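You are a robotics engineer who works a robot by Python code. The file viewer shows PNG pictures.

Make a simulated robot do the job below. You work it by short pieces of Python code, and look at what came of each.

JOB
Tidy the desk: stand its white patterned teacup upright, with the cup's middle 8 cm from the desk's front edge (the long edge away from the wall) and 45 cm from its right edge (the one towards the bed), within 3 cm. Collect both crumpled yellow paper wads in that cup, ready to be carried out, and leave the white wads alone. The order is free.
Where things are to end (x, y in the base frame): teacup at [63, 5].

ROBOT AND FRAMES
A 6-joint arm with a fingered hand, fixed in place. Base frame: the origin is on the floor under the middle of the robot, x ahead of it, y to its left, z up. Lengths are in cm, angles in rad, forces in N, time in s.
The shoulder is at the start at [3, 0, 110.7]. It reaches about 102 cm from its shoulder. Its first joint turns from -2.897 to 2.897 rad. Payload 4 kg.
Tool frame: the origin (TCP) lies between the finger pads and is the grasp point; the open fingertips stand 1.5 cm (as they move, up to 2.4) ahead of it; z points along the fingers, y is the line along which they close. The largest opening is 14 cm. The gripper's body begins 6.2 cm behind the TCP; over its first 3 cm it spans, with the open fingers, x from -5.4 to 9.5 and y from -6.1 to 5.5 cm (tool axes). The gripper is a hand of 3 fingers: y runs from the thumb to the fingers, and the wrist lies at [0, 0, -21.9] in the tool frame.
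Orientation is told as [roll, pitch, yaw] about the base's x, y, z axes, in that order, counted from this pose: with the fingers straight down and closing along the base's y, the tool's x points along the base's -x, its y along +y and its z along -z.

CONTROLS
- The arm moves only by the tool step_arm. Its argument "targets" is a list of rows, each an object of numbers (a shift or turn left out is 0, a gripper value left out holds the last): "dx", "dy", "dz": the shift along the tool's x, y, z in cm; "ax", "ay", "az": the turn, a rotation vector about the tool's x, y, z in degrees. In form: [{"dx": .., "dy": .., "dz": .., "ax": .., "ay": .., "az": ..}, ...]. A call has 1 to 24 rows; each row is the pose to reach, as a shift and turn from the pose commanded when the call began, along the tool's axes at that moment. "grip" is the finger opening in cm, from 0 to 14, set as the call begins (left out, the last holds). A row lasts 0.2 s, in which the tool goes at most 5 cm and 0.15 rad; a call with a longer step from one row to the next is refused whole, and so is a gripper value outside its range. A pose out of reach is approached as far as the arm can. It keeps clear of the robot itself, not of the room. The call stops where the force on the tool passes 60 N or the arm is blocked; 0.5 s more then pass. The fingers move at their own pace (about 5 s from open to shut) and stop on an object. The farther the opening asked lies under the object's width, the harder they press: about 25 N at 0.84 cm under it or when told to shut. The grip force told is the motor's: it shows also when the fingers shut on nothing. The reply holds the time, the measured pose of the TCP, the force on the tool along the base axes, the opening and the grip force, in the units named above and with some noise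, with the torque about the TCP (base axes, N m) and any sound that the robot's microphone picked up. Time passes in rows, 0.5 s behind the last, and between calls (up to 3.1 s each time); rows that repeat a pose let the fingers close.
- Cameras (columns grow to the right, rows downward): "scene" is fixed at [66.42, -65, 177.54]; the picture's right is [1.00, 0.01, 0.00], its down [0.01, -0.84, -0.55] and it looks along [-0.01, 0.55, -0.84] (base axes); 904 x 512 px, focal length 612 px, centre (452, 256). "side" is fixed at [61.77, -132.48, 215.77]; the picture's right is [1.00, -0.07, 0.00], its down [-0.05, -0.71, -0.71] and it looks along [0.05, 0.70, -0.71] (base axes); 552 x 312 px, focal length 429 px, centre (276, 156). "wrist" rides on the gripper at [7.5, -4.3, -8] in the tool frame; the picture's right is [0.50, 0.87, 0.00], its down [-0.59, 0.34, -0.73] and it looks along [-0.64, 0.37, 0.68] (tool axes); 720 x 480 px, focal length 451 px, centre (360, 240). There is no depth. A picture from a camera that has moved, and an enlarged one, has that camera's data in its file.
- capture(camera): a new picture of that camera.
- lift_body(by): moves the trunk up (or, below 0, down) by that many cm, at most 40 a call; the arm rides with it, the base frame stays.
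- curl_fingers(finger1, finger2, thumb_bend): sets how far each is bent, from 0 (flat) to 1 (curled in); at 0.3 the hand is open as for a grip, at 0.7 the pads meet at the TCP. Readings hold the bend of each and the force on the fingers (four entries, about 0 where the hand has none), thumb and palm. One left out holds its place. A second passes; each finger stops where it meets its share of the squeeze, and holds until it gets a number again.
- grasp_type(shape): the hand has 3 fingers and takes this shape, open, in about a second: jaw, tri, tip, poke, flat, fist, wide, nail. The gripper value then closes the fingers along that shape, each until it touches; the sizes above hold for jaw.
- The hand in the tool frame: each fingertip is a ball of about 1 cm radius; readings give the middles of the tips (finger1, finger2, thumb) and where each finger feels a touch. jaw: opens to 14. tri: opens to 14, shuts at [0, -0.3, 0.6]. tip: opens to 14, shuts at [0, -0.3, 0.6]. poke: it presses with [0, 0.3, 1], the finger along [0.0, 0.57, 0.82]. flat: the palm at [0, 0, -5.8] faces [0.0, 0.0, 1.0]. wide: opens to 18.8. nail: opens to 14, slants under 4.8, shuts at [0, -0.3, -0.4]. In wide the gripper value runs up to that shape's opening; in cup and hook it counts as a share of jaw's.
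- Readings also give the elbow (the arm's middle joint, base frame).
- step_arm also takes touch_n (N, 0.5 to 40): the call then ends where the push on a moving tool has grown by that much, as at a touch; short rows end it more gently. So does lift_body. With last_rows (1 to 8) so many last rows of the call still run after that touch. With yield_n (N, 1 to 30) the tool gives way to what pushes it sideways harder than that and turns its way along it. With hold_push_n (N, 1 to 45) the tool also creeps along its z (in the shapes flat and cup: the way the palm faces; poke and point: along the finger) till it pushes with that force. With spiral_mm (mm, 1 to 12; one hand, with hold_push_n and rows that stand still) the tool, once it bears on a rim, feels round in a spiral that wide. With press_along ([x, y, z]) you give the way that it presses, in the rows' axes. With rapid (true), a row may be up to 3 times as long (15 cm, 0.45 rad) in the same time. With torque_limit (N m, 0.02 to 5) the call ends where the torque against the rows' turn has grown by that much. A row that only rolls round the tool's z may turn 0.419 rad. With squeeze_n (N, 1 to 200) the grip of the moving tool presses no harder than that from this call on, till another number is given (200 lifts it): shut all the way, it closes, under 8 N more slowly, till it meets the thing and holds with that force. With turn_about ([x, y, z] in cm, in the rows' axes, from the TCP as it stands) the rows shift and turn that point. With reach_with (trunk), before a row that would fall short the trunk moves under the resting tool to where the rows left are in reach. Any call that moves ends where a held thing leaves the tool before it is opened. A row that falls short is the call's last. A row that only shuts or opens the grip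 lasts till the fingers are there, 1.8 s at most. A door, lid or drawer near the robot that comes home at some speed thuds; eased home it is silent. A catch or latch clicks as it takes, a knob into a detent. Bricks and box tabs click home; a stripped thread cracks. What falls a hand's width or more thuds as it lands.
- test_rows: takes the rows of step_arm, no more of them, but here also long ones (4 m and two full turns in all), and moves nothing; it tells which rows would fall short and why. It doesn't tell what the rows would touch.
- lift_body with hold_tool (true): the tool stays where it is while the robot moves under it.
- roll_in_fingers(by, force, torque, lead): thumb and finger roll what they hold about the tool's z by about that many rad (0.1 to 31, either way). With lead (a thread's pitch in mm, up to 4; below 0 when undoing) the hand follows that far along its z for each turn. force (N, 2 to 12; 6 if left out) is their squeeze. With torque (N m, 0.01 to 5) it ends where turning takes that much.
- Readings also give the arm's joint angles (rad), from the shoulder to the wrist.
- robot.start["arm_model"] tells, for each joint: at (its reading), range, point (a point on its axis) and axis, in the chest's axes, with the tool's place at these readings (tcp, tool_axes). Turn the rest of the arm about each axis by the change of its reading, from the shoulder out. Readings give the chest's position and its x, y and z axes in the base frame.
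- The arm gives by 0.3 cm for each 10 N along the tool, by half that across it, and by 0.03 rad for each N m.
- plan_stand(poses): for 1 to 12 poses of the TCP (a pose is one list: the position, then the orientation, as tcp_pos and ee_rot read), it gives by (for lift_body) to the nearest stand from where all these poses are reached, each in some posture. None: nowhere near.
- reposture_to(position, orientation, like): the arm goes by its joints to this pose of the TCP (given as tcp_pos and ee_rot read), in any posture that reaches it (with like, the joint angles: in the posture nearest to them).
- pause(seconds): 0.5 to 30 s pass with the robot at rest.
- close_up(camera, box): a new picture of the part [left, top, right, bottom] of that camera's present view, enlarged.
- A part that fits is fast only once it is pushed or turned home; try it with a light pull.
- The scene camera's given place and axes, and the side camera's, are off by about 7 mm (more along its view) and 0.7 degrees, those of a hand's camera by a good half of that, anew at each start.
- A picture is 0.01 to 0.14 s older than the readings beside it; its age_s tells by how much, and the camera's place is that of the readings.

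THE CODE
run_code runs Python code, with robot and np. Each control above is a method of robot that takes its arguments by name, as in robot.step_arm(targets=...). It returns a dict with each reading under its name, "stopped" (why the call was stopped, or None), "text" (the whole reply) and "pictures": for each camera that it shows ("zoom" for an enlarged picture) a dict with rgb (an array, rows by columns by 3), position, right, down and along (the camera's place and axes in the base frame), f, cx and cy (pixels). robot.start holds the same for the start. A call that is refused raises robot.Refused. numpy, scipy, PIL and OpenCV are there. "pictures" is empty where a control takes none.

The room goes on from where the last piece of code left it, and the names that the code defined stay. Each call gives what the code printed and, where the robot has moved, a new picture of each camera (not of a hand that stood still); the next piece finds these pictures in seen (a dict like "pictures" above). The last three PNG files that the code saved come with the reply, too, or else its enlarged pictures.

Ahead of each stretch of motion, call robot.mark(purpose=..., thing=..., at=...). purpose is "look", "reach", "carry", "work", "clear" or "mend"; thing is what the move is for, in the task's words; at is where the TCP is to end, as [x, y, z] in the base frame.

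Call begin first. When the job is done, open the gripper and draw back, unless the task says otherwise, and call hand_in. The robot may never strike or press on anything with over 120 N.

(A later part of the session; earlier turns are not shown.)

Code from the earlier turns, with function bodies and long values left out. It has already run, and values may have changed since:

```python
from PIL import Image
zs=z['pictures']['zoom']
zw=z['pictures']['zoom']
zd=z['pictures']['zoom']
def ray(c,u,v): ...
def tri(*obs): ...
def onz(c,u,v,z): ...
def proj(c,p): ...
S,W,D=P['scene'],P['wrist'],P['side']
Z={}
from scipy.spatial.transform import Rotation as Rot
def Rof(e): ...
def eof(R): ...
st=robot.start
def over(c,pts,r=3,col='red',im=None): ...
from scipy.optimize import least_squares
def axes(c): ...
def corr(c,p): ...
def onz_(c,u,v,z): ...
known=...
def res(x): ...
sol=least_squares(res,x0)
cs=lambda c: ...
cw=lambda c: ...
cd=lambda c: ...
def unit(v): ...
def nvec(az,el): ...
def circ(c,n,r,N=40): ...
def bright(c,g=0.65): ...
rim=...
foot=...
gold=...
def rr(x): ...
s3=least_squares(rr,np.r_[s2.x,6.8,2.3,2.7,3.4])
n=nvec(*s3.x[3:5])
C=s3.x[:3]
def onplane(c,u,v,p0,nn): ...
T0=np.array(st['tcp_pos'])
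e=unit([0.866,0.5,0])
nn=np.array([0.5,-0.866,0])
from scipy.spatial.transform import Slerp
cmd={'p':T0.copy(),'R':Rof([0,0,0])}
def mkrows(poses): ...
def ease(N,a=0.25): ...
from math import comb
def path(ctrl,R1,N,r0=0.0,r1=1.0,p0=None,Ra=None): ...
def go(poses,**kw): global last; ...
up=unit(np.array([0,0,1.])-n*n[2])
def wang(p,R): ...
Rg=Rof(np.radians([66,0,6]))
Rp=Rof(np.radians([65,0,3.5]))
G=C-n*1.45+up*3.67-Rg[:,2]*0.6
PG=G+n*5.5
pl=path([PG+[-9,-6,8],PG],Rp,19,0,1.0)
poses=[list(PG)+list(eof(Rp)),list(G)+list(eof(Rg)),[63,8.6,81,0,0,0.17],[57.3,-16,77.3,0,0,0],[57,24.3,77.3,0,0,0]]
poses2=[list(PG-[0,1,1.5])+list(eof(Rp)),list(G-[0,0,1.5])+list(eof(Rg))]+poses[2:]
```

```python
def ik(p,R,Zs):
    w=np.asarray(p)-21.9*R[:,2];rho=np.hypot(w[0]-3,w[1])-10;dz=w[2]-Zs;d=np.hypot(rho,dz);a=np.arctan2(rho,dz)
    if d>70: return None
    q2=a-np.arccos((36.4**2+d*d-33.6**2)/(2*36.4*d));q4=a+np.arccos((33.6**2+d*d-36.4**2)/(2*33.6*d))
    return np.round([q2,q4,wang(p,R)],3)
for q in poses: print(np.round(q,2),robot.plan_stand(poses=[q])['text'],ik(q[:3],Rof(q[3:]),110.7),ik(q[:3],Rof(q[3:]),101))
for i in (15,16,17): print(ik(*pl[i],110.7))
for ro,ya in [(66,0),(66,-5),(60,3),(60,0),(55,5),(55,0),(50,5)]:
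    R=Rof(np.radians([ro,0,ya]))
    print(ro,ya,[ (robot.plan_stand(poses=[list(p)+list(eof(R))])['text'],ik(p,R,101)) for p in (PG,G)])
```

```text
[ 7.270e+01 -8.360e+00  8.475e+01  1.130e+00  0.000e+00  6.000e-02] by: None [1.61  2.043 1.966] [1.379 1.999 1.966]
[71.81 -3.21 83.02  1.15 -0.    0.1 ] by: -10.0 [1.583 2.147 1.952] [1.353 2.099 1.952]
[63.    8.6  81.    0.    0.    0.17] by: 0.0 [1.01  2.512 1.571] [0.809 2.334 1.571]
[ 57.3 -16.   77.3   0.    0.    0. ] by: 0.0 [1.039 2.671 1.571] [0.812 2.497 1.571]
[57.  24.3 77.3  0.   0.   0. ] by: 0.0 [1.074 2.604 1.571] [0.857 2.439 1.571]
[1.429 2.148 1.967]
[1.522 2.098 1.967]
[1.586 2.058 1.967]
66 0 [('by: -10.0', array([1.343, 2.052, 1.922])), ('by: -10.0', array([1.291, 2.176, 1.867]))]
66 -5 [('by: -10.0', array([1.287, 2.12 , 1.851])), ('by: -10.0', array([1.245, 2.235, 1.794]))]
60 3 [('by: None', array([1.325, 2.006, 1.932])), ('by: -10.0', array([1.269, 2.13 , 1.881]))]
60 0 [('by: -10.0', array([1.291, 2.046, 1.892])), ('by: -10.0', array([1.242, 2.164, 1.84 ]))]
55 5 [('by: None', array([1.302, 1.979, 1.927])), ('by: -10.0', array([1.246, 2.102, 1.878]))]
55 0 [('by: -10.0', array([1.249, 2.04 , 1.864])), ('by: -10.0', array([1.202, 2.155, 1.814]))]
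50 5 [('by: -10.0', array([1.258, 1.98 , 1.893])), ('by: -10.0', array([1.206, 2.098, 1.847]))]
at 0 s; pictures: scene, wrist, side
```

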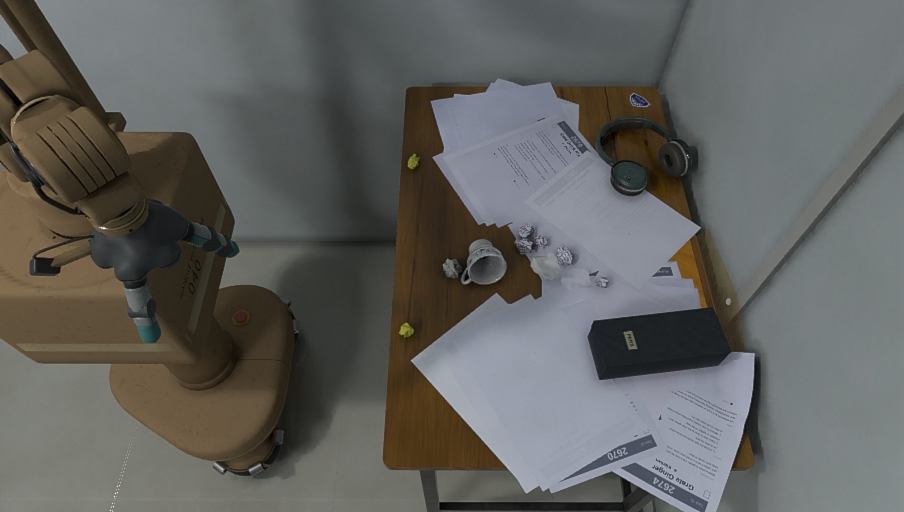

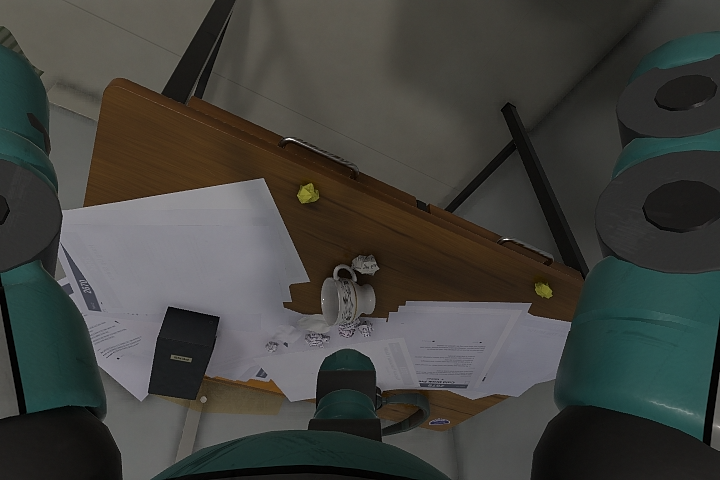

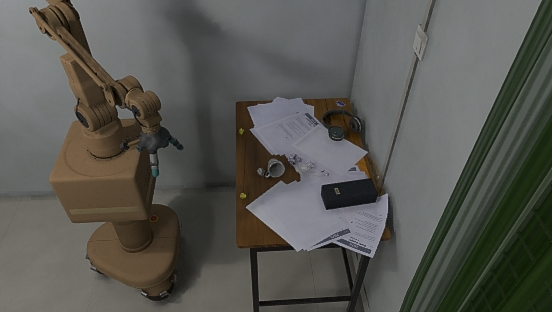

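```python
Rg=Rof(np.radians([66,0,5]));Rp=Rof(np.radians([66,0,0]))
G=C-n*1.45+up*3.67-Rg[:,2]*0.6
PG=G+n*5.5
robot.mark(purpose='reach',thing='white patterned teacup',at=[float(v) for v in G])
r=robot.lift_body(by=-10);print(r['text'])
cmd['p']=cmd['p']+[0,0,-10]
pl=path([PG+[-9,-6,8],PG],Rp,18,0,1.0)
print(np.round([wang(*q) for q in pl],2))
t=robot.test_rows(targets=mkrows(pl+[(G,Rg),(G+[0,0,6],Rg),([63,8.6,86],Rof([0,0,0.1])),([63,8.6,81],Rof([0,0,0.1]))]))['text'];print(t)
if 'would fall short: row' not in t and np.linalg.norm(np.array(r['tcp_pos'])-cmd['p'])<0.5:
    r=go(pl,grip=4.5)
```

```text
t: 1.8
tcp_pos: [29.6, -25.07, 100.78]
ee_rot: [0.001, 0.0, 0.001]
wrist_force: [-0.5, 0.5, -0.1]
moment: [-0.02, -0.01, -0.01]
gripper_width: 14.01
grip_force: 0.1
shape: jaw
bend: [0.3, 0.3, 0.3]
finger forces: [0.1, 0.0, 0.0, 0.0, 0.0, 0.0]
fingertips: [[6.98, 4.0, 0.61], [-7.0, 4.02, 0.62], [0.03, -7.97, 0.64]]
joint angles: [0.754, -0.108, 0.0, 2.005, 0.0, 1.571, -2.325]
elbow: [0.11, 2.65, 136.88]
trunk travel left (down, up): [-0.7, 58.3]
chest position: [-0.11, 0.09, 100.67]
chest axes: [[1.0, 0.0, -0.0001], [0.0, 1.0, 0.0], [0.0001, 0.0, 1.0]]
max step 3.65 0.085
[1.58 1.6  1.63 1.67 1.71 1.75 1.79 1.83 1.85 1.88 1.9  1.91 1.92 1.93
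 1.93 1.92 1.92 1.92]
every row is in reach
fingertips at the last pose, as now bent (base frame): [[55.7, 11.8, 80.4], [69.6, 13.2, 80.4], [63.9, 0.6, 80.4]]
t: 5.9
tcp_pos: [72.81, -8.38, 84.78]
ee_rot: [1.157, 0.004, 0.004]
wrist_force: [-0.6, 0.9, -0.1]
moment: [0.0, 0.0, -0.02]
gripper_width: 4.56
grip_force: 0.1
shape: jaw
bend: [0.58, 0.58, 0.57]
finger forces: [0.0, 0.0, 0.1, 0.0, 0.0, 0.0]
fingertips: [[2.85, 1.6, 0.51], [-2.84, 1.7, 0.45], [0.01, -3.35, 0.54]]
joint angles: [0.386, 1.344, 0.0, 2.044, 1.122, 1.927, -1.731]
elbow: [35.74, -13.45, 108.97]
joints allow a turn about the tool's z of: [4.712, -1.222]
trunk travel left (down, up): [-0.7, 58.3]
chest position: [-0.09, 0.09, 100.67]
chest axes: [[1.0, 0.0, -0.0003], [0.0, 1.0, 0.0], [0.0003, 0.0, 1.0]]
cmd [72.69 -8.36 84.75] [1.152 0.    0.   ]
at 6 s; pictures: scene, wrist, side
```

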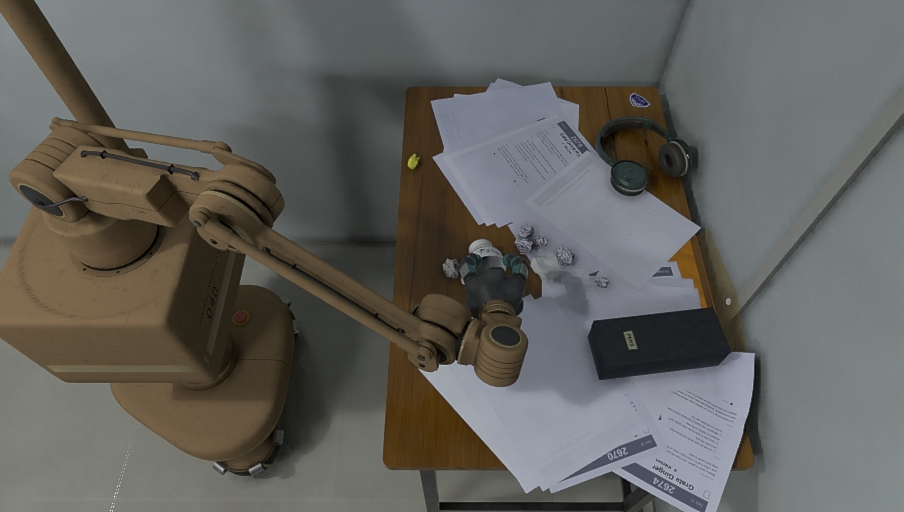

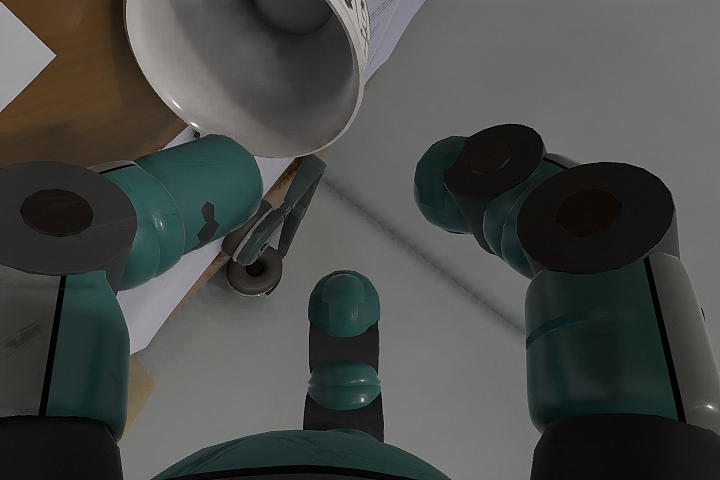

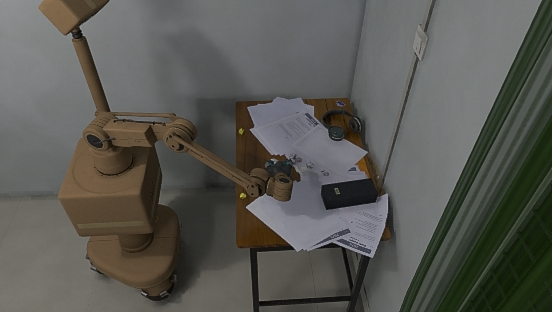

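```python
W1=cw(seen['wrist'])
pts=np.vstack([circ(C,n,s3.x[5],80)])
tp=np.array(last['tcp_pos'])+np.array(last['fingertips'])@Rof(last['ee_rot']).T
im=over(bright(W1),pts,2);over(W1,tp,4,'yellow',im).save('a.png')
zz=robot.close_up(camera='scene',box=[435,225,555,315])['pictures']['zoom']
over(bright(cs(zz)),tp,4,'yellow').save('b.png')
```

```text
at 6 s; pictures: a.png, b.png
```

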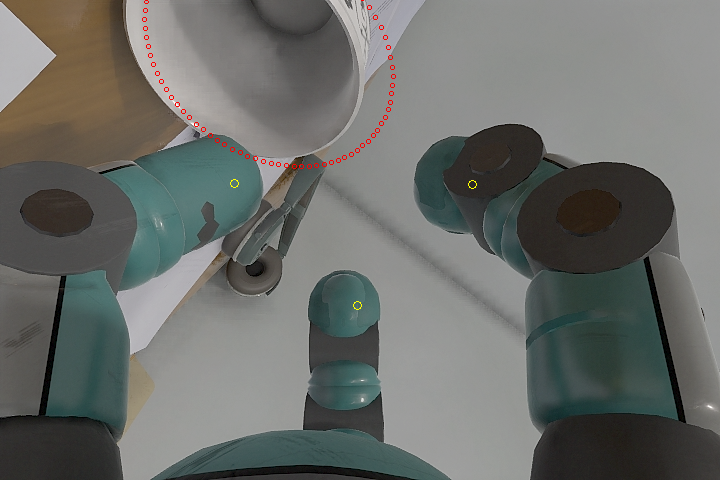

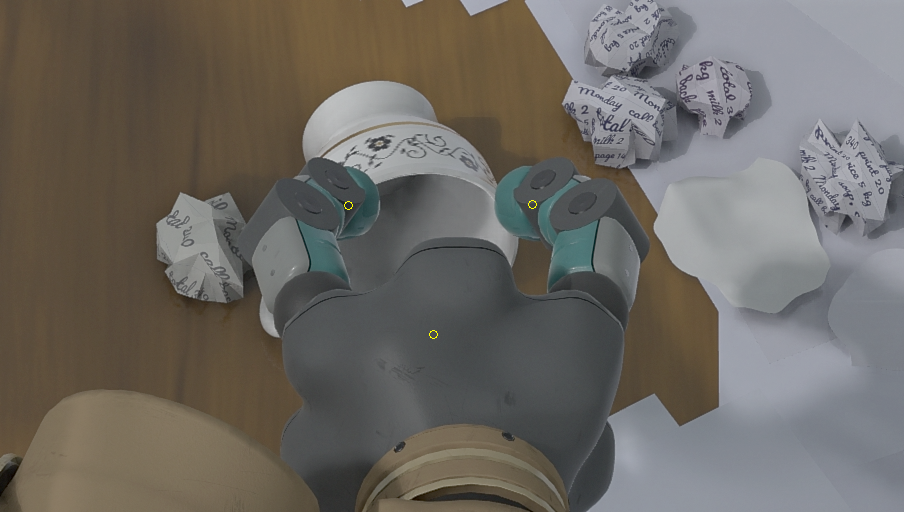

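```python
W1r=seen['wrist']
known+=[(1,W1r,344,305,tp[1]),(1,W1r,462,185,tp[0]),(1,W1r,215,183,tp[2]),(0,zz,346,203,tp[0]),(0,zz,530,203,tp[1])]
print(onz(W1,56,55,75.7),onz(cs(zs),583,457,75.7),onz(cs(zs),408,450,75.7))
rimO=[(0,Z['cs'],rim[0][1]),(1,Z['cw'],rim[1][1]),(2,Z['cd'],rim[2][1]),(1,W1r,[(124,5),(130,42),(146,79),(175,115),(270,157),(300,156),(330,146),(353,121),(364,85),(361,45),(346,5)])]
footO=[(0,Z['cs'],foot[0][1]),(1,Z['cw'],foot[1][1]),(2,Z['cd'],foot[2][1])]
goldO=[(0,Z['cs'],gold[0][1]),(1,Z['cw'],gold[1][1])]
def cres(c,pts,cc,n,rad):
    Q=circ(cc,n,rad,360);r=[]
    for u,v in pts:
        o,d=ray(c,u,v);E=(Q-o)-np.outer((Q-o)@d,d);k=np.argmin((E**2).sum(1))
        tg=unit(E[(k+1)%360]-E[k-1]);r.append(np.cross(tg,E[k])@d)
    return r
def res2(X):
    r=list(res(X[:21]));cp=X[:18].reshape(3,6);x=X[21:];n=nvec(x[3],x[4])
    for obs,h,rad in[(rimO,0,x[5]),(footO,x[6],x[7]),(goldO,x[8],x[9])]:
        for i,c,pts in obs: r+=list(np.array(cres(corr(c,cp[i]),pts,x[:3]-n*h,n,rad))/0.06)
    for i,c,u,v,p in known[5:]:
        o,d=ray(corr(c,cp[i]),u,v);r+=list(np.cross(d,p-o)/0.1)
    return np.array(r)
sol2=least_squares(res2,np.r_[sol.x,s3.x]);X=sol2.x
print(X[:18].reshape(3,6).round(3),X[18:].round(2),np.degrees(X[24:26]),sol2.cost)
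CP=X[:18].reshape(3,6);cx_=X[21:];n=nvec(*cx_[3:5]);C=cx_[:3];F=C-n*cx_[6]
print(circ(F,n,cx_[7])[:,2].min(),circ(C-n*cx_[8],n,cx_[9])[:,2].min())
W1=cw(W1r);im=over(bright(W1),circ(C,n,cx_[5],80),2);over(W1,tp,4,'yellow',im).save('a.png')
print(onz(W1,56,55,X[18]+.1),onz(cs(zs),583,457,X[18]+.1),onz(cs(zs),408,450,X[18]+.1))
print('y1',tri((cs(Z['s1']),458,260),(cw(Z['w1']),360,236),(cd(zd),84,290)))
print('y2',tri((cs(Z['s2']),455,778-512),(cw(Z['w2']),365,720-480)))
print('white',tri((cs(zs),183,325),(cw(zw),422,120),(cd(zd),178,165)))
```

```text
[73.63 -8.53 75.7 ] [80.47 -8.15 75.7 ] [74.   -7.86 75.7 ]
[[-0.284  0.099  0.134 -0.006  0.002  0.008]
 [ 0.419  0.053  0.081  0.006  0.002  0.002]
 [-0.097 -0.06  -0.261  0.001  0.009 -0.004]] [ 75.12  54.39 -40.12  72.32  -4.81  79.18  -1.4    0.32   3.71   6.4
   2.38   2.52   3.52] [-80.31640333  18.42131767] 27.27063849166698
74.89952208648579 75.0393326402814
[74.14 -7.61 75.22] [80.66 -7.9  75.22] [74.15 -7.61 75.22]
y1 (array([ 57.35, -15.83,  75.86]), [0.0, 0.02, 0.02])
y2 (array([57.07, 24.95, 75.87]), [0.04, 0.04])
white (array([65.68, -2.58, 75.96]), [0.06, 0.02, 0.06])
at 6 s; pictures: a.png
```

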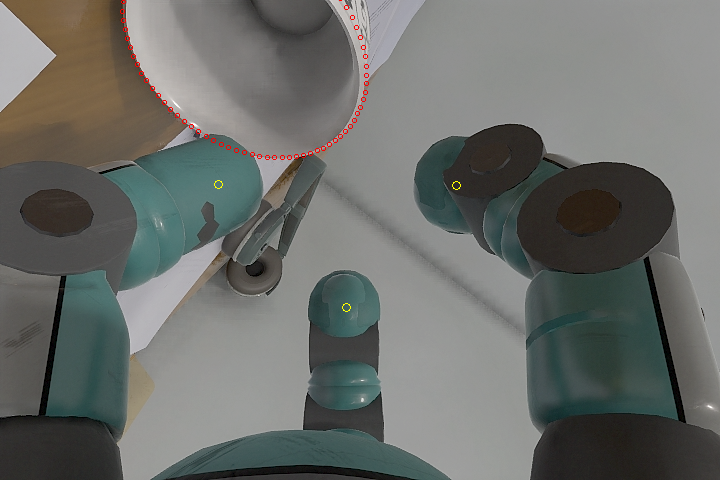

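```python
ZT=75.0
up=unit(np.array([0,0,1.])-n*n[2])
G=C-n*1.5+up*3.62-Rg[:,2]*0.55
print(G)
robot.mark(purpose='reach',thing='white patterned teacup',at=[float(v) for v in G])
r=go(path([G],Rg,6),grip=4.0)
if not r['stopped'] and max(r['finger forces'])<1:
    r=go([(G,Rg)]*9,grip=0,squeeze_n=18)
```

```text
[71.93297524 -2.77737188 82.36076966]
max step 1.36 0.019
t: 7.6
tcp_pos: [72.0, -2.73, 82.34]
ee_rot: [1.154, -0.002, 0.087]
wrist_force: [-0.7, -0.2, 0.4]
moment: [0.0, 0.02, 0.01]
gripper_width: 4.08
grip_force: 0.1
shape: jaw
bend: [0.59, 0.59, 0.59]
finger forces: [0.1, 0.0, 0.0, 0.1, 0.1, 0.0]
fingertips: [[2.53, 1.48, 0.55], [-2.6, 1.5, 0.48], [0.04, -3.06, 0.56]]
joint angles: [0.312, 1.354, 0.0, 2.112, 1.124, 1.932, -1.742]
elbow: [36.8, -10.92, 108.71]
joints allow a turn about the tool's z of: [4.712, -1.222]
trunk travel left (down, up): [-0.7, 58.3]
chest position: [-0.08, 0.09, 100.67]
chest axes: [[1.0, 0.0, -0.0004], [0.0, 1.0, -0.0001], [0.0004, 0.0001, 1.0]]
cmd [71.93 -2.78 82.36] [1.152 0.    0.087]
t: 11.5
tcp_pos: [72.0, -2.76, 82.33]
ee_rot: [1.154, -0.002, 0.085]
wrist_force: [-0.3, 0.0, 0.4]
mean force: [-0.01, 0.16, -0.04]
moment: [0.0, 0.0, -0.03]
gripper_width: 0.07
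grip_force: 18.2
shape: jaw
bend: [0.7, 0.7, 0.69]
finger forces: [16.8, 16.1, 0.1, 0.0, 22.6, 0.0]
fingertips: [[0.8, 0.54, 0.45], [-0.84, 0.48, 0.47], [-0.04, -1.17, 0.59]]
touch: [[0.52, -0.11, 0.51], [-0.54, -0.11, 0.54], [0.07, -0.37, 0.59]]
joint angles: [0.312, 1.354, 0.0, 2.112, 1.122, 1.932, -1.742]
elbow: [36.8, -10.92, 108.71]
joints allow a turn about the tool's z of: [4.712, -1.222]
trunk travel left (down, up): [-0.7, 58.3]
chest position: [-0.08, 0.09, 100.67]
chest axes: [[1.0, 0.0, -0.0004], [0.0, 1.0, 0.0], [0.0004, 0.0, 1.0]]
cmd [71.93 -2.78 82.36] [1.152 0.    0.087]
at 12 s; pictures: scene, wrist, side
```

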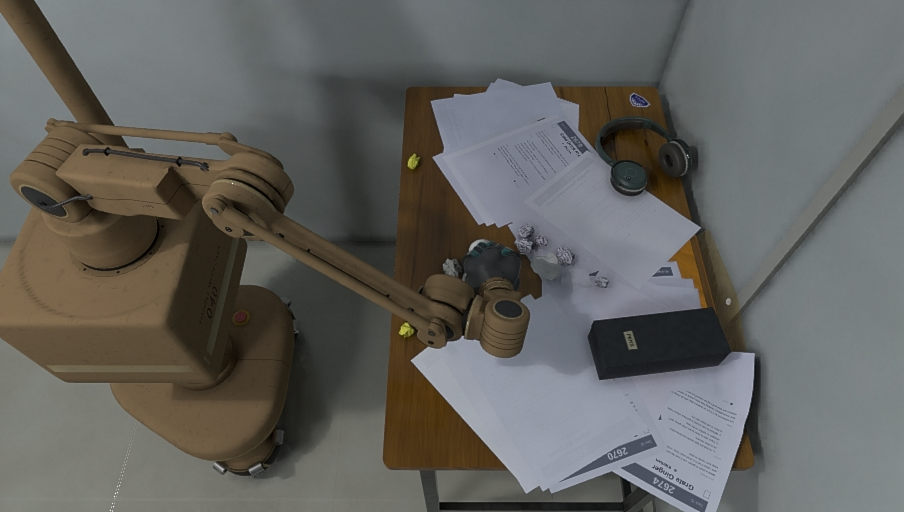

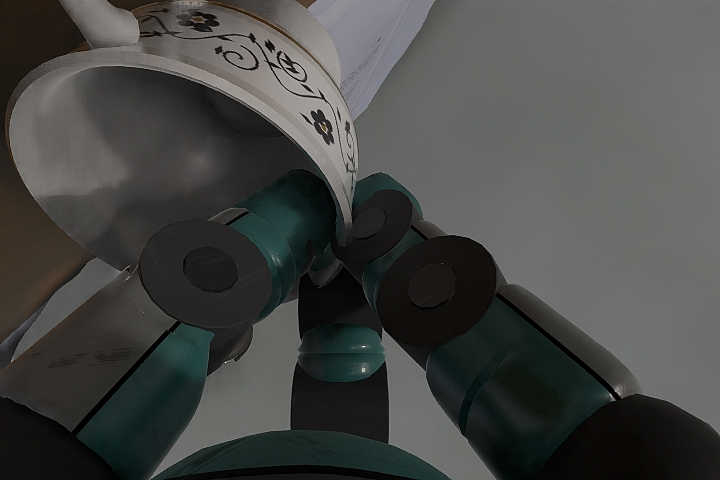

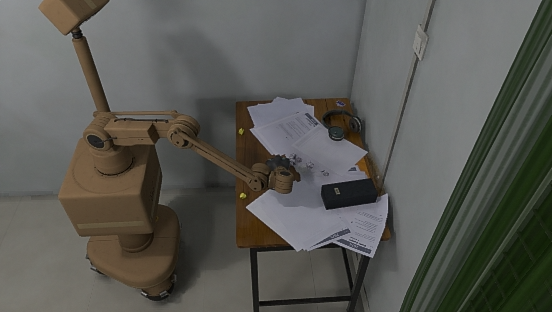

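```python
W2=cw(seen['wrist'])
def big(c,k=2):
    d=dict(c);im=Image.fromarray(c['rgb']);d['rgb']=np.array(im.resize((im.width*k,im.height*k),Image.LANCZOS));d['f']=c['f']*k;d['cx']=c['cx']*k;d['cy']=c['cy']*k;return d
def model(C,n,N=60): return np.vstack([circ(C,n,cx_[5],N),circ(C-n*cx_[6],n,cx_[7],N),circ(C-n*cx_[8],n,cx_[9],N)])
over(big(bright(W2,.55)),model(C,n),2).crop((0,0,1000,700)).save('a.png')
z2=robot.close_up(camera='scene',box=[435,225,555,315])['pictures']['zoom']
over(bright(cs(z2)),model(C,n),1).save('b.png')
```

```text
at 12 s; pictures: a.png, b.png
```

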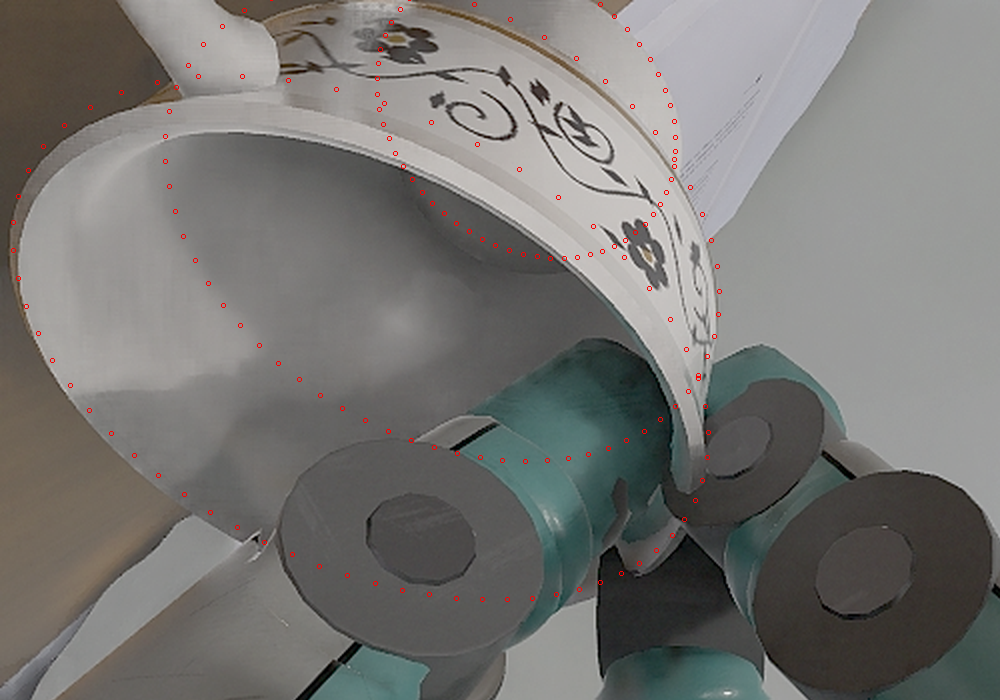

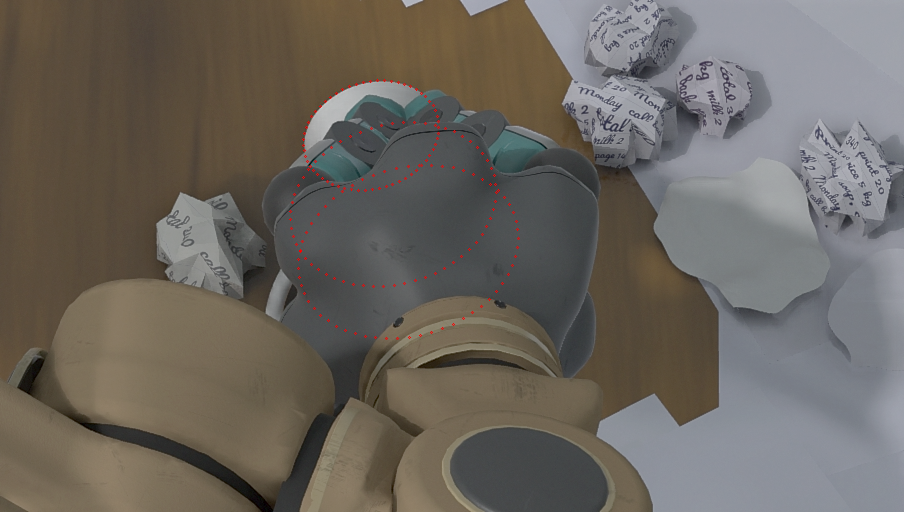

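```python
Rm=Rof(last['ee_rot']);pm=np.array(last['tcp_pos'])
Ct=Rm.T@(C-pm);nt=Rm.T@n
Hd=np.array([67.75,-5.4,76.1])
Mt=(np.vstack([model(C,n),Hd,Hd-n*1.5,Hd+n*0.8])-pm)@Rm
def align(a,b):
    v=np.cross(a,b);return Rot.from_rotvec(unit(v)*np.arctan2(np.linalg.norm(v),a@b)).as_matrix()
Zax=np.array([0,0,1.])
Rf=align(Rg@nt,Zax)@Rg
TG=np.array([62.7,4.95,ZT+6.4])
Pf=TG-Rf@Ct;print(Pf,eof(Rf),Ct,nt)
Hv=Pf+[0,0,2.5]
pl=path([G+[0,0,9],Hv+[1,-1,6],Hv],Rf,17,0.1,0.95)
wad=np.array([65.68,-2.58,76.1])
for p,R in pl:
    Q=p+Mt@R.T;print(p.round(1),Q[:,2].min().round(1),np.linalg.norm(Q-wad,axis=1).min().round(1),ik(p,R,100.7))
print(robot.test_rows(targets=mkrows(pl))['text'])
```

```text
[62.11164454  8.54898554 80.43052939] [-0.09437504 -0.0803303   0.1450124 ] [-0.13970366 -3.72059913 -0.61347969] [-0.08024393 -0.09393113 -0.99233959]
max step 1.62 0.115
[71.9 -2.8 82.6] 75.1 2.3 [1.345 2.114 1.933]
[71.9 -2.8 83.1] 75.7 2.3 [1.333 2.11  1.933]
[71.8 -2.6 84.1] 76.6 2.5 [1.31  2.105 1.932]
[71.5 -2.3 85.3] 77.7 3.3 [1.238 2.101 1.907]
[70.9 -1.6 86.6] 78.7 4.4 [1.137 2.101 1.86 ]
[70.  -0.6 87.6] 79.5 5.3 [1.04  2.107 1.806]
[69.   0.6 88.1] 80.0 5.6 [0.954 2.118 1.749]
[68.   1.8 88.3] 80.2 5.7 [0.878 2.133 1.691]
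[66.9  3.  88.2] 80.3 5.7 [0.813 2.151 1.636]
[65.9  4.2 87.9] 80.3 5.8 [0.761 2.172 1.586]
[64.9  5.4 87.3] 80.1 5.9 [0.721 2.197 1.545]
[64.   6.5 86.5] 79.8 6.0 [0.697 2.228 1.514]
[63.1  7.4 85.5] 79.3 6.1 [0.688 2.264 1.497]
[62.6  8.  84.5] 78.8 6.0 [0.695 2.299 1.492]
[62.3  8.4 83.7] 78.2 5.9 [0.707 2.324 1.494]
[62.1  8.5 83.1] 77.7 5.9 [0.715 2.339 1.494]
[62.1  8.5 82.9] 77.5 5.9 [0.718 2.343 1.494]
every row is in reach
fingertips at the last pose, as now bent (base frame): [[61.4, 8.8, 82.3], [62.9, 9.0, 82.4], [62.4, 7.3, 82.4]]
at 12 s; pictures: scene, wrist, side
```

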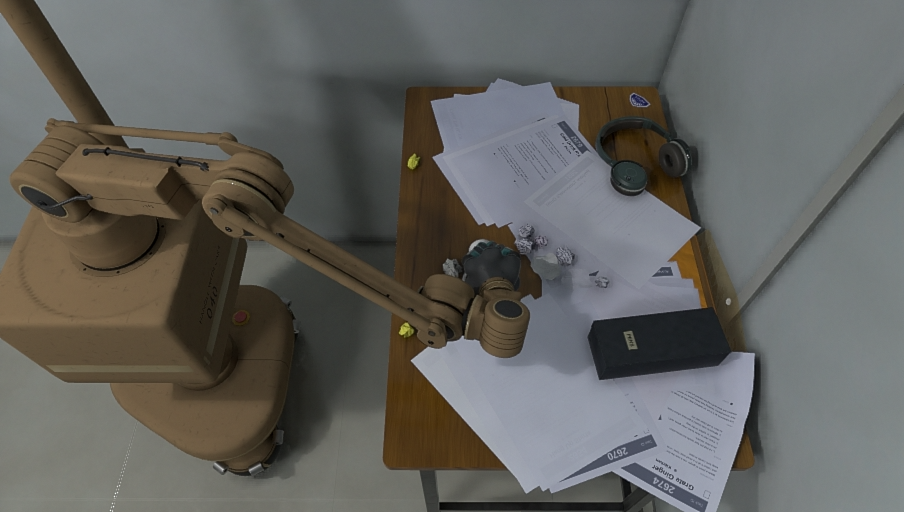

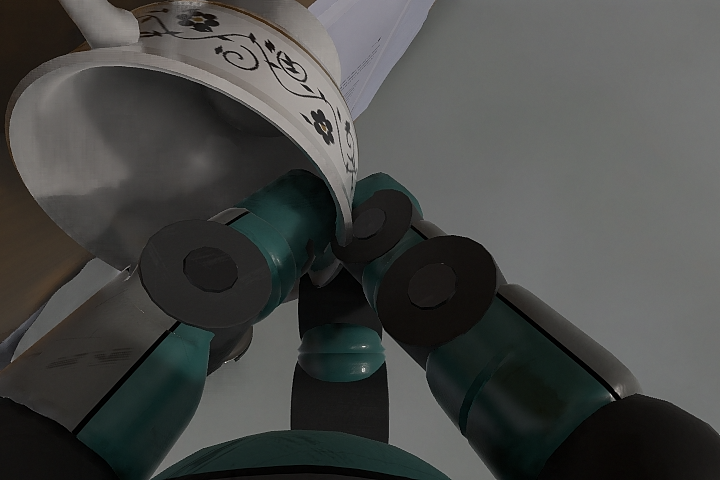

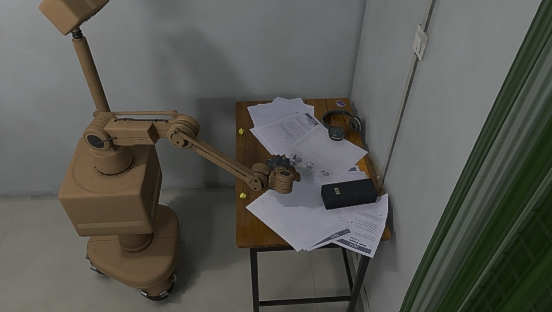

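```python
robot.mark(purpose='carry',thing='white patterned teacup',at=[float(v) for v in Pf])
r=go(pl)
Rm=Rof(last['ee_rot']);pm=np.array(last['tcp_pos'])
Cn=pm+Rm@Ct;nn=Rm@nt
u,v=proj(cs(S),Cn-[0,0,3]);ZA=robot.close_up(camera='scene',box=[int(u-50),int(v-42),int(u+50),int(v+42)])['pictures']['zoom']
u,v=proj(cd(D),Cn-[0,0,3]);ZB=robot.close_up(camera='side',box=[int(u-20),int(v-17),int(u+20),int(v+17)])['pictures']['zoom']
over(bright(cs(ZA)),model(Cn,nn),1).save('a.png');over(big(bright(cd(ZB))),model(Cn,nn),1).save('b.png')
```

```text
t: 15.4
tcp_pos: [62.15, 8.36, 82.87]
ee_rot: [-0.097, -0.08, 0.142]
wrist_force: [0.2, -0.5, -1.2]
moment: [0.01, 0.01, -0.02]
gripper_width: 0.13
grip_force: 17.7
shape: jaw
bend: [0.7, 0.7, 0.69]
finger forces: [16.1, 16.0, 0.0, 0.0, 23.2, 0.0]
fingertips: [[0.95, 0.5, 0.52], [-0.91, 0.46, 0.42], [0.01, -1.15, 0.56]]
touch: [[0.62, -0.14, 0.65], [-0.59, -0.11, 0.5], [-0.02, -0.44, 0.46]]
joint angles: [-0.176, 0.717, 0.0, 2.344, -0.098, 1.494, -1.529]
elbow: [26.71, 4.29, 127.92]
joints allow a turn about the tool's z of: [4.538, -1.396]
trunk travel left (down, up): [-0.7, 58.3]
chest position: [-0.08, 0.1, 100.67]
chest axes: [[1.0, 0.0, -0.0004], [0.0, 1.0, -0.0001], [0.0004, 0.0001, 1.0]]
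cmd [62.11  8.55 82.93] [-0.094 -0.08   0.145]
at 15 s; pictures: scene, wrist, side, a.png, b.png
```

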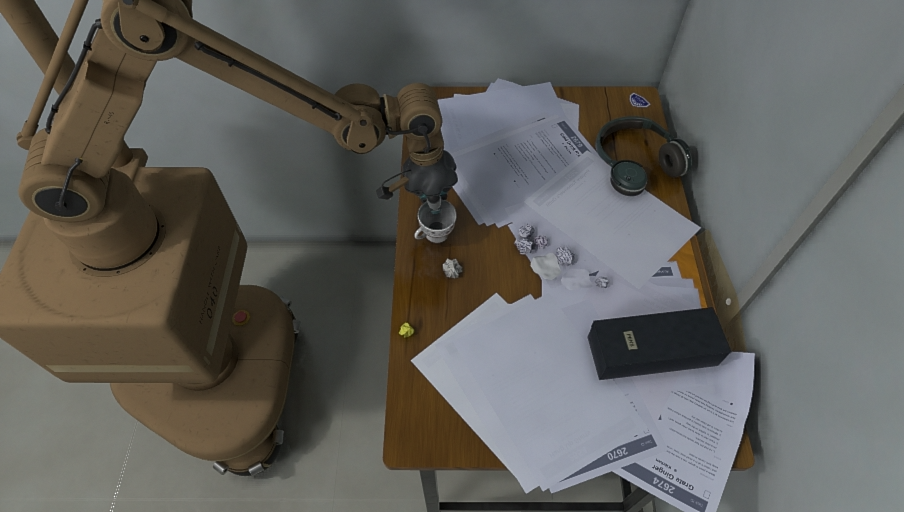

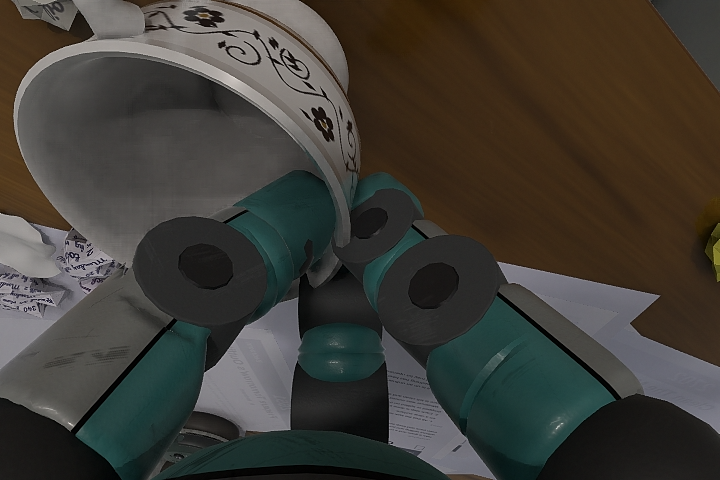

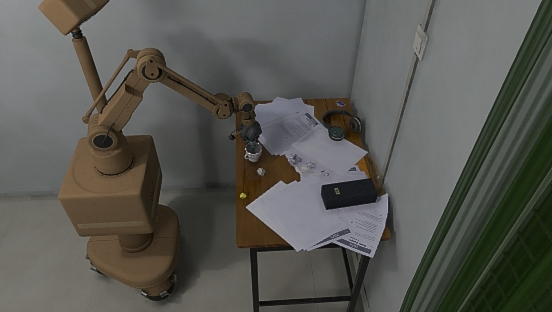

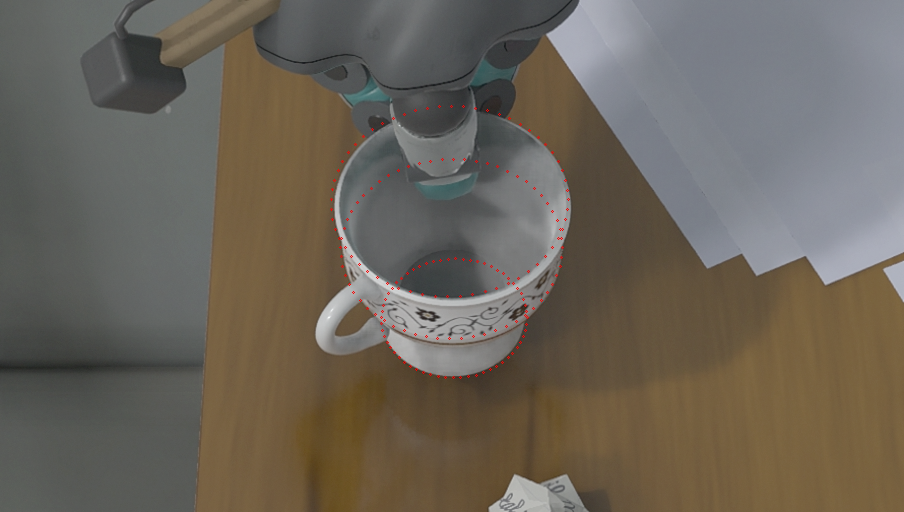

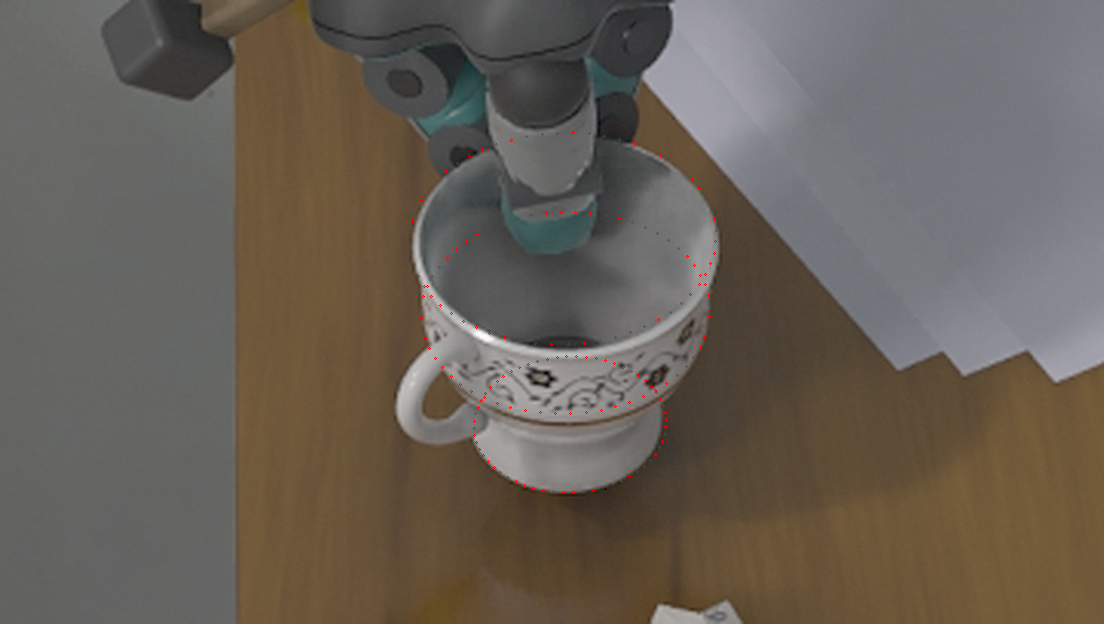

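```python
p0=cmd['p'].copy()
dzs=[0.45,0.9,1.35,1.75,2.05,2.25,2.4,2.55,2.7,2.85,3.0]
r=go([(p0+[0,0.1*min(1,d/2),-d],Rf) for d in dzs],touch_n=2.5)
```

```text
t: 17.6
tcp_pos: [62.18, 8.55, 80.6]
ee_rot: [-0.096, -0.082, 0.144]
wrist_force: [-0.4, -0.5, 0.3]
moment: [0.01, -0.04, 0.0]
gripper_width: 0.12
grip_force: 18.1
shape: jaw
bend: [0.7, 0.7, 0.69]
finger forces: [15.5, 16.8, 0.0, 0.0, 24.8, 0.0]
fingertips: [[0.95, 0.5, 0.52], [-0.91, 0.46, 0.42], [0.01, -1.15, 0.56]]
touch: [[0.63, -0.04, 0.49], [-0.62, -0.09, 0.53], [0.01, -0.43, 0.46]]
joint angles: [-0.182, 0.761, 0.0, 2.393, -0.099, 1.494, -1.525]
elbow: [27.74, 4.34, 127.09]
joints allow a turn about the tool's z of: [4.538, -1.396]
trunk travel left (down, up): [-0.6, 58.4]
chest position: [-0.09, 0.1, 100.66]
chest axes: [[1.0, 0.0, -0.0003], [0.0, 1.0, -0.0001], [0.0003, 0.0001, 1.0]]
stopped in row 8: the force on the tool changed by as much as was asked; the commanded pose now lies on the row's line, as far along as the tool got
cmd [62.18  8.55 80.6 ] [-0.096 -0.082  0.144]
at 18 s; pictures: scene, wrist, side
```

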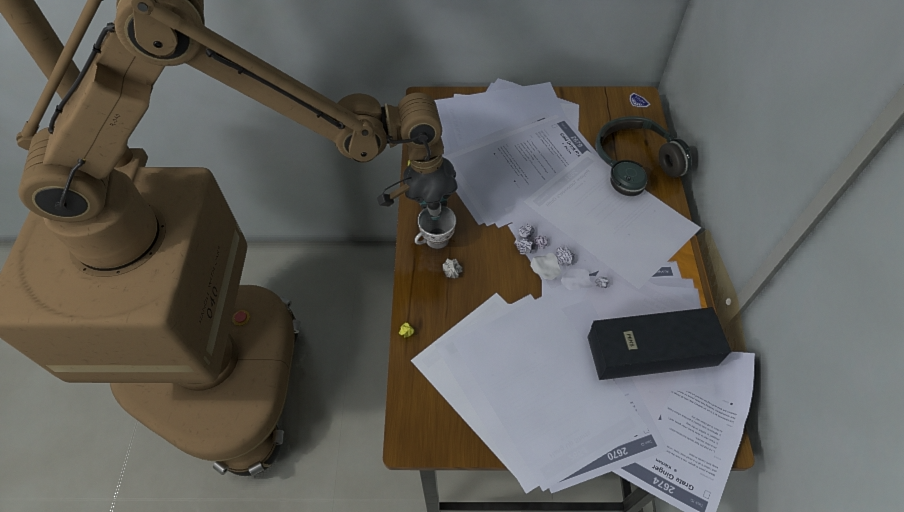

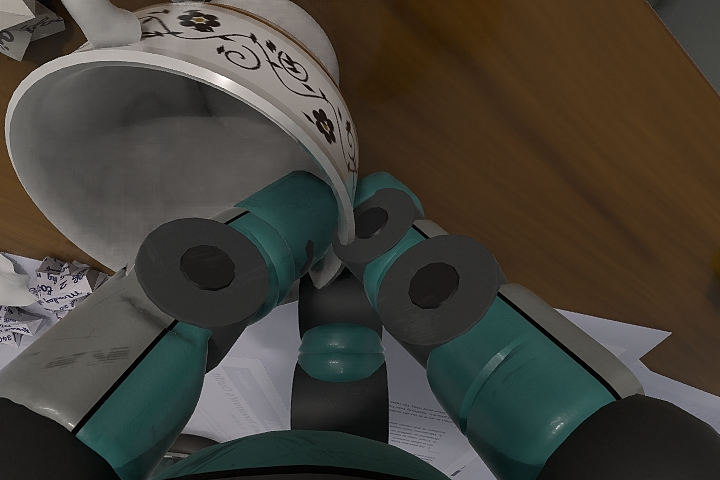

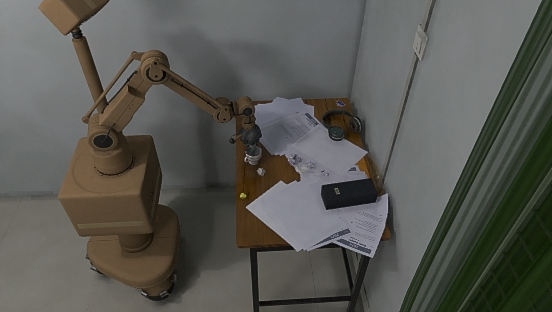

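```python
import cv2
def ymask(c):
    h=cv2.cvtColor(np.ascontiguousarray(c['rgb']),cv2.COLOR_RGB2HSV)
    m=((h[...,0]>=27)&(h[...,0]<=40)&(h[...,1]>110)&(h[...,2]>35)).astype(np.uint8)
    return cv2.morphologyEx(cv2.morphologyEx(m,cv2.MORPH_OPEN,np.ones((3,3))),cv2.MORPH_CLOSE,np.ones((7,7)))
def hull(c0,cams):
    g=np.mgrid[-3:3:0.08,-3:3:0.08,0:4:0.08].reshape(3,-1).T+[c0[0],c0[1],ZT]
    ok=np.ones(len(g),bool)
    for c in cams:
        m=ymask(c);uv=np.round(proj(c,g)).astype(int);ins=(uv[:,0]>=0)&(uv[:,0]<m.shape[1])&(uv[:,1]>=0)&(uv[:,1]<m.shape[0])
        o=np.zeros(len(g),bool);o[ins]=m[uv[ins,1],uv[ins,0]]>0;ok&=o
    return g[ok]
def show(Hs):
    im=np.zeros((480,480*len(Hs),3),np.uint8)
    for k,Hh in enumerate(Hs):
        c=Hh.mean(0);print(c.round(2),Hh.min(0).round(2),Hh.max(0).round(2))
        for p in Hh[np.argsort(Hh[:,2])]:
            u=int(240+480*k+(p[0]-c[0])*80);v=int(240-(p[1]-c[1])*80);im[v-4:v+4,u-4:u+4]=min(255,int(40+(p[2]-ZT)*80))
    return im
H1=hull([57.35,-15.83],[cs(Z['s1']),cw(Z['w1']),cd(zd)]);H2=hull([57.07,24.95],[cs(Z['s2']),cw(Z['w2'])])
Image.fromarray(show([H1,H2])).save('a.png')
```

```text
[ 57.26 -15.99  76.29] [ 56.03 -17.55  75.  ] [ 58.59 -14.27  78.6 ]
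[57.   24.64 76.18] [55.83 21.95 75.  ] [58.55 27.63 78.52]
at 18 s; pictures: a.png
```

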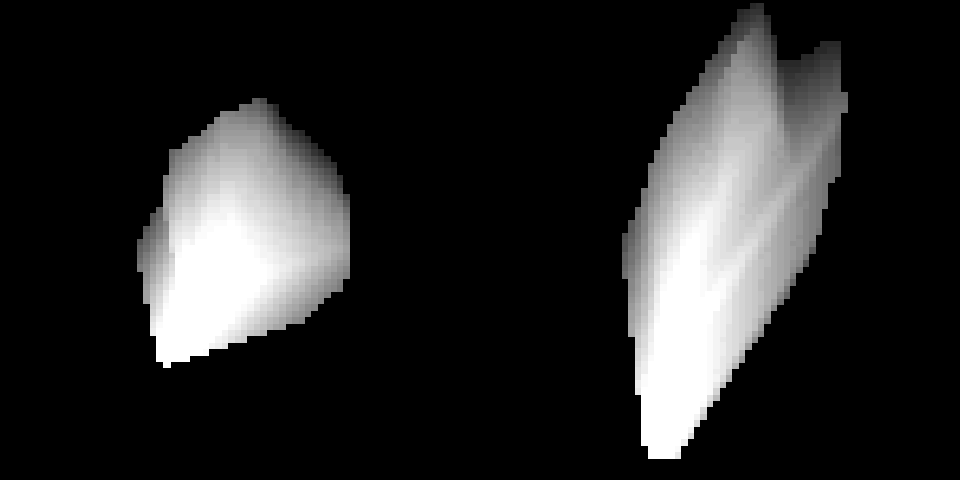

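```python
p0=cmd['p'].copy()
robot.mark(purpose='clear',thing='white patterned teacup',at=[float(v) for v in p0])
r=go([(p0,cmd['R'])],grip=3.5)
Y2=np.array([57.07,24.9,76.85]);R2=Rof([0,0,np.radians(12)])
if max(r['finger forces'])<1 and r['gripper_width']>2.5:
    robot.mark(purpose='reach',thing='crumpled yellow paper wad',at=[float(v) for v in Y2])
    pl=path([p0+[0,0,9],Y2+[0,0,12],Y2+[0,0,4.5]],R2,12,0.15,0.8)
    print(np.round([p for p,_ in pl],1))
    r=go(pl,grip=5.5)
```

```text
t: 19.2
tcp_pos: [62.15, 8.54, 80.64]
ee_rot: [-0.095, -0.079, 0.143]
wrist_force: [-0.4, -0.6, -0.4]
mean force: [0.11, 0.34, 0.26]
moment: [0.01, -0.03, 0.01]
gripper_width: 3.51
grip_force: 0.0
shape: jaw
bend: [0.6, 0.6, 0.6]
finger forces: [0.0, 0.1, 0.1, 0.1, 0.1, 0.0]
fingertips: [[2.47, 1.33, 0.51], [-2.39, 1.39, 0.58], [0.0, -2.75, 0.62]]
joint angles: [-0.18, 0.763, 0.0, 2.393, -0.099, 1.494, -1.527]
elbow: [27.74, 4.34, 127.09]
joints allow a turn about the tool's z of: [4.538, -1.396]
trunk travel left (down, up): [-0.6, 58.4]
chest position: [-0.09, 0.1, 100.67]
chest axes: [[1.0, 0.0, -0.0003], [0.0, 1.0, -0.0001], [0.0003, 0.0001, 1.0]]
cmd [62.18  8.55 80.6 ] [-0.096 -0.082  0.144]
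max step 2.61 0.025
[[62.2  8.6 81. ]
 [62.1  8.8 82.3]
 [61.8  9.7 84.2]
 [61.2 11.6 85.9]
 [60.5 14.  86.8]
 [59.7 16.4 87.2]
 [58.9 18.9 87. ]
 [58.2 21.3 86.2]
 [57.5 23.4 84.8]
 [57.2 24.6 83.1]
 [57.1 24.9 81.8]
 [57.1 24.9 81.4]]
t: 22.1
tcp_pos: [57.03, 24.94, 81.37]
ee_rot: [0.004, 0.0, 0.209]
wrist_force: [0.6, 0.2, -0.1]
moment: [-0.01, -0.03, 0.02]
gripper_width: 5.51
grip_force: 0.0
shape: jaw
bend: [0.55, 0.55, 0.54]
finger forces: [0.0, 0.0, 0.1, 0.1, 0.0, 0.0]
fingertips: [[3.17, 1.87, 0.54], [-3.36, 1.94, 0.5], [-0.02, -3.77, 0.63]]
joint angles: [-0.431, 0.773, 0.0, 2.34, 0.002, 1.571, -1.347]
elbow: [26.12, 10.62, 126.78]
joints allow a turn about the tool's z of: [4.363, -1.571]
trunk travel left (down, up): [-0.6, 58.4]
chest position: [-0.09, 0.11, 100.67]
chest axes: [[1.0, 0.0, -0.0002], [0.0, 1.0, -0.0002], [0.0002, 0.0002, 1.0]]
cmd [57.07 24.9  81.35] [0.    0.    0.209]
at 22 s; pictures: scene, wrist, side
```

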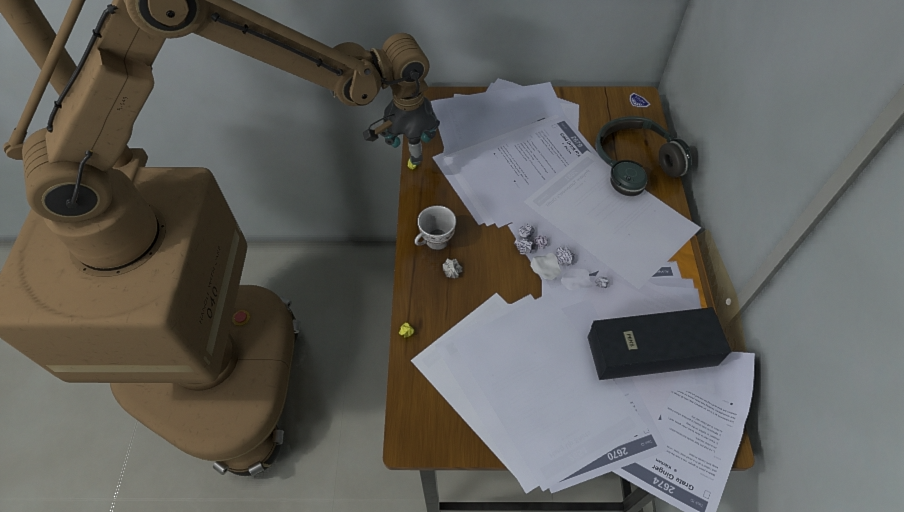

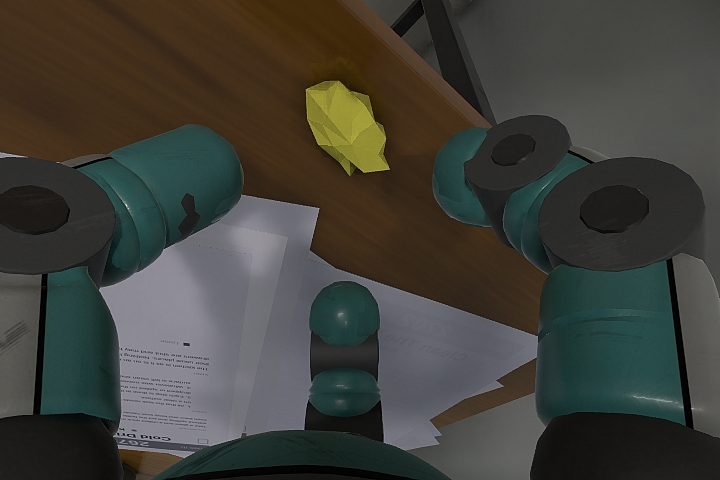

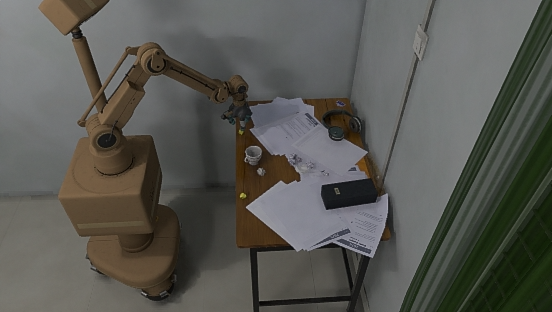

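```python
W3=cw(seen['wrist'])
H2=hull([57.07,24.95],[cs(Z['s2']),cw(Z['w2']),W3])
Image.fromarray(show([H2])).save('a.png')
print(tri((cs(Z['s2']),455,778-512),(cw(Z['w2']),365,720-480),(W3,346,127)))
print('paper corner',tri((cs(Z['s2']),699,719-512),(cw(Z['w2']),272,824-480),(W3,319,208)))
print('spikes',tri((cs(Z['s2']),469,674-512),(W3,389,169)),tri((cs(Z['s2']),546,715-512),(W3,350,176)))
ZA=robot.close_up(camera='scene',box=[400,195,475,260])['pictures']['zoom']
CUP=np.array([62.75,4.95,81.5])
over(bright(cs(ZA)),model(CUP,Zax),1).save('b.png')
```

```text
[57.09 24.86 76.11] [55.91 22.75 75.  ] [58.55 27.23 78.44]
(array([57.13, 25.01, 75.87]), [0.1, 0.05, 0.13])
paper corner (array([61.25, 26.97, 75.2 ]), [0.11, 0.06, 0.17])
spikes (array([57.31, 27.16, 76.18]), [0.14, 0.14]) (array([58.65, 26.43, 75.95]), [0.14, 0.14])
at 22 s; pictures: a.png, b.png
```

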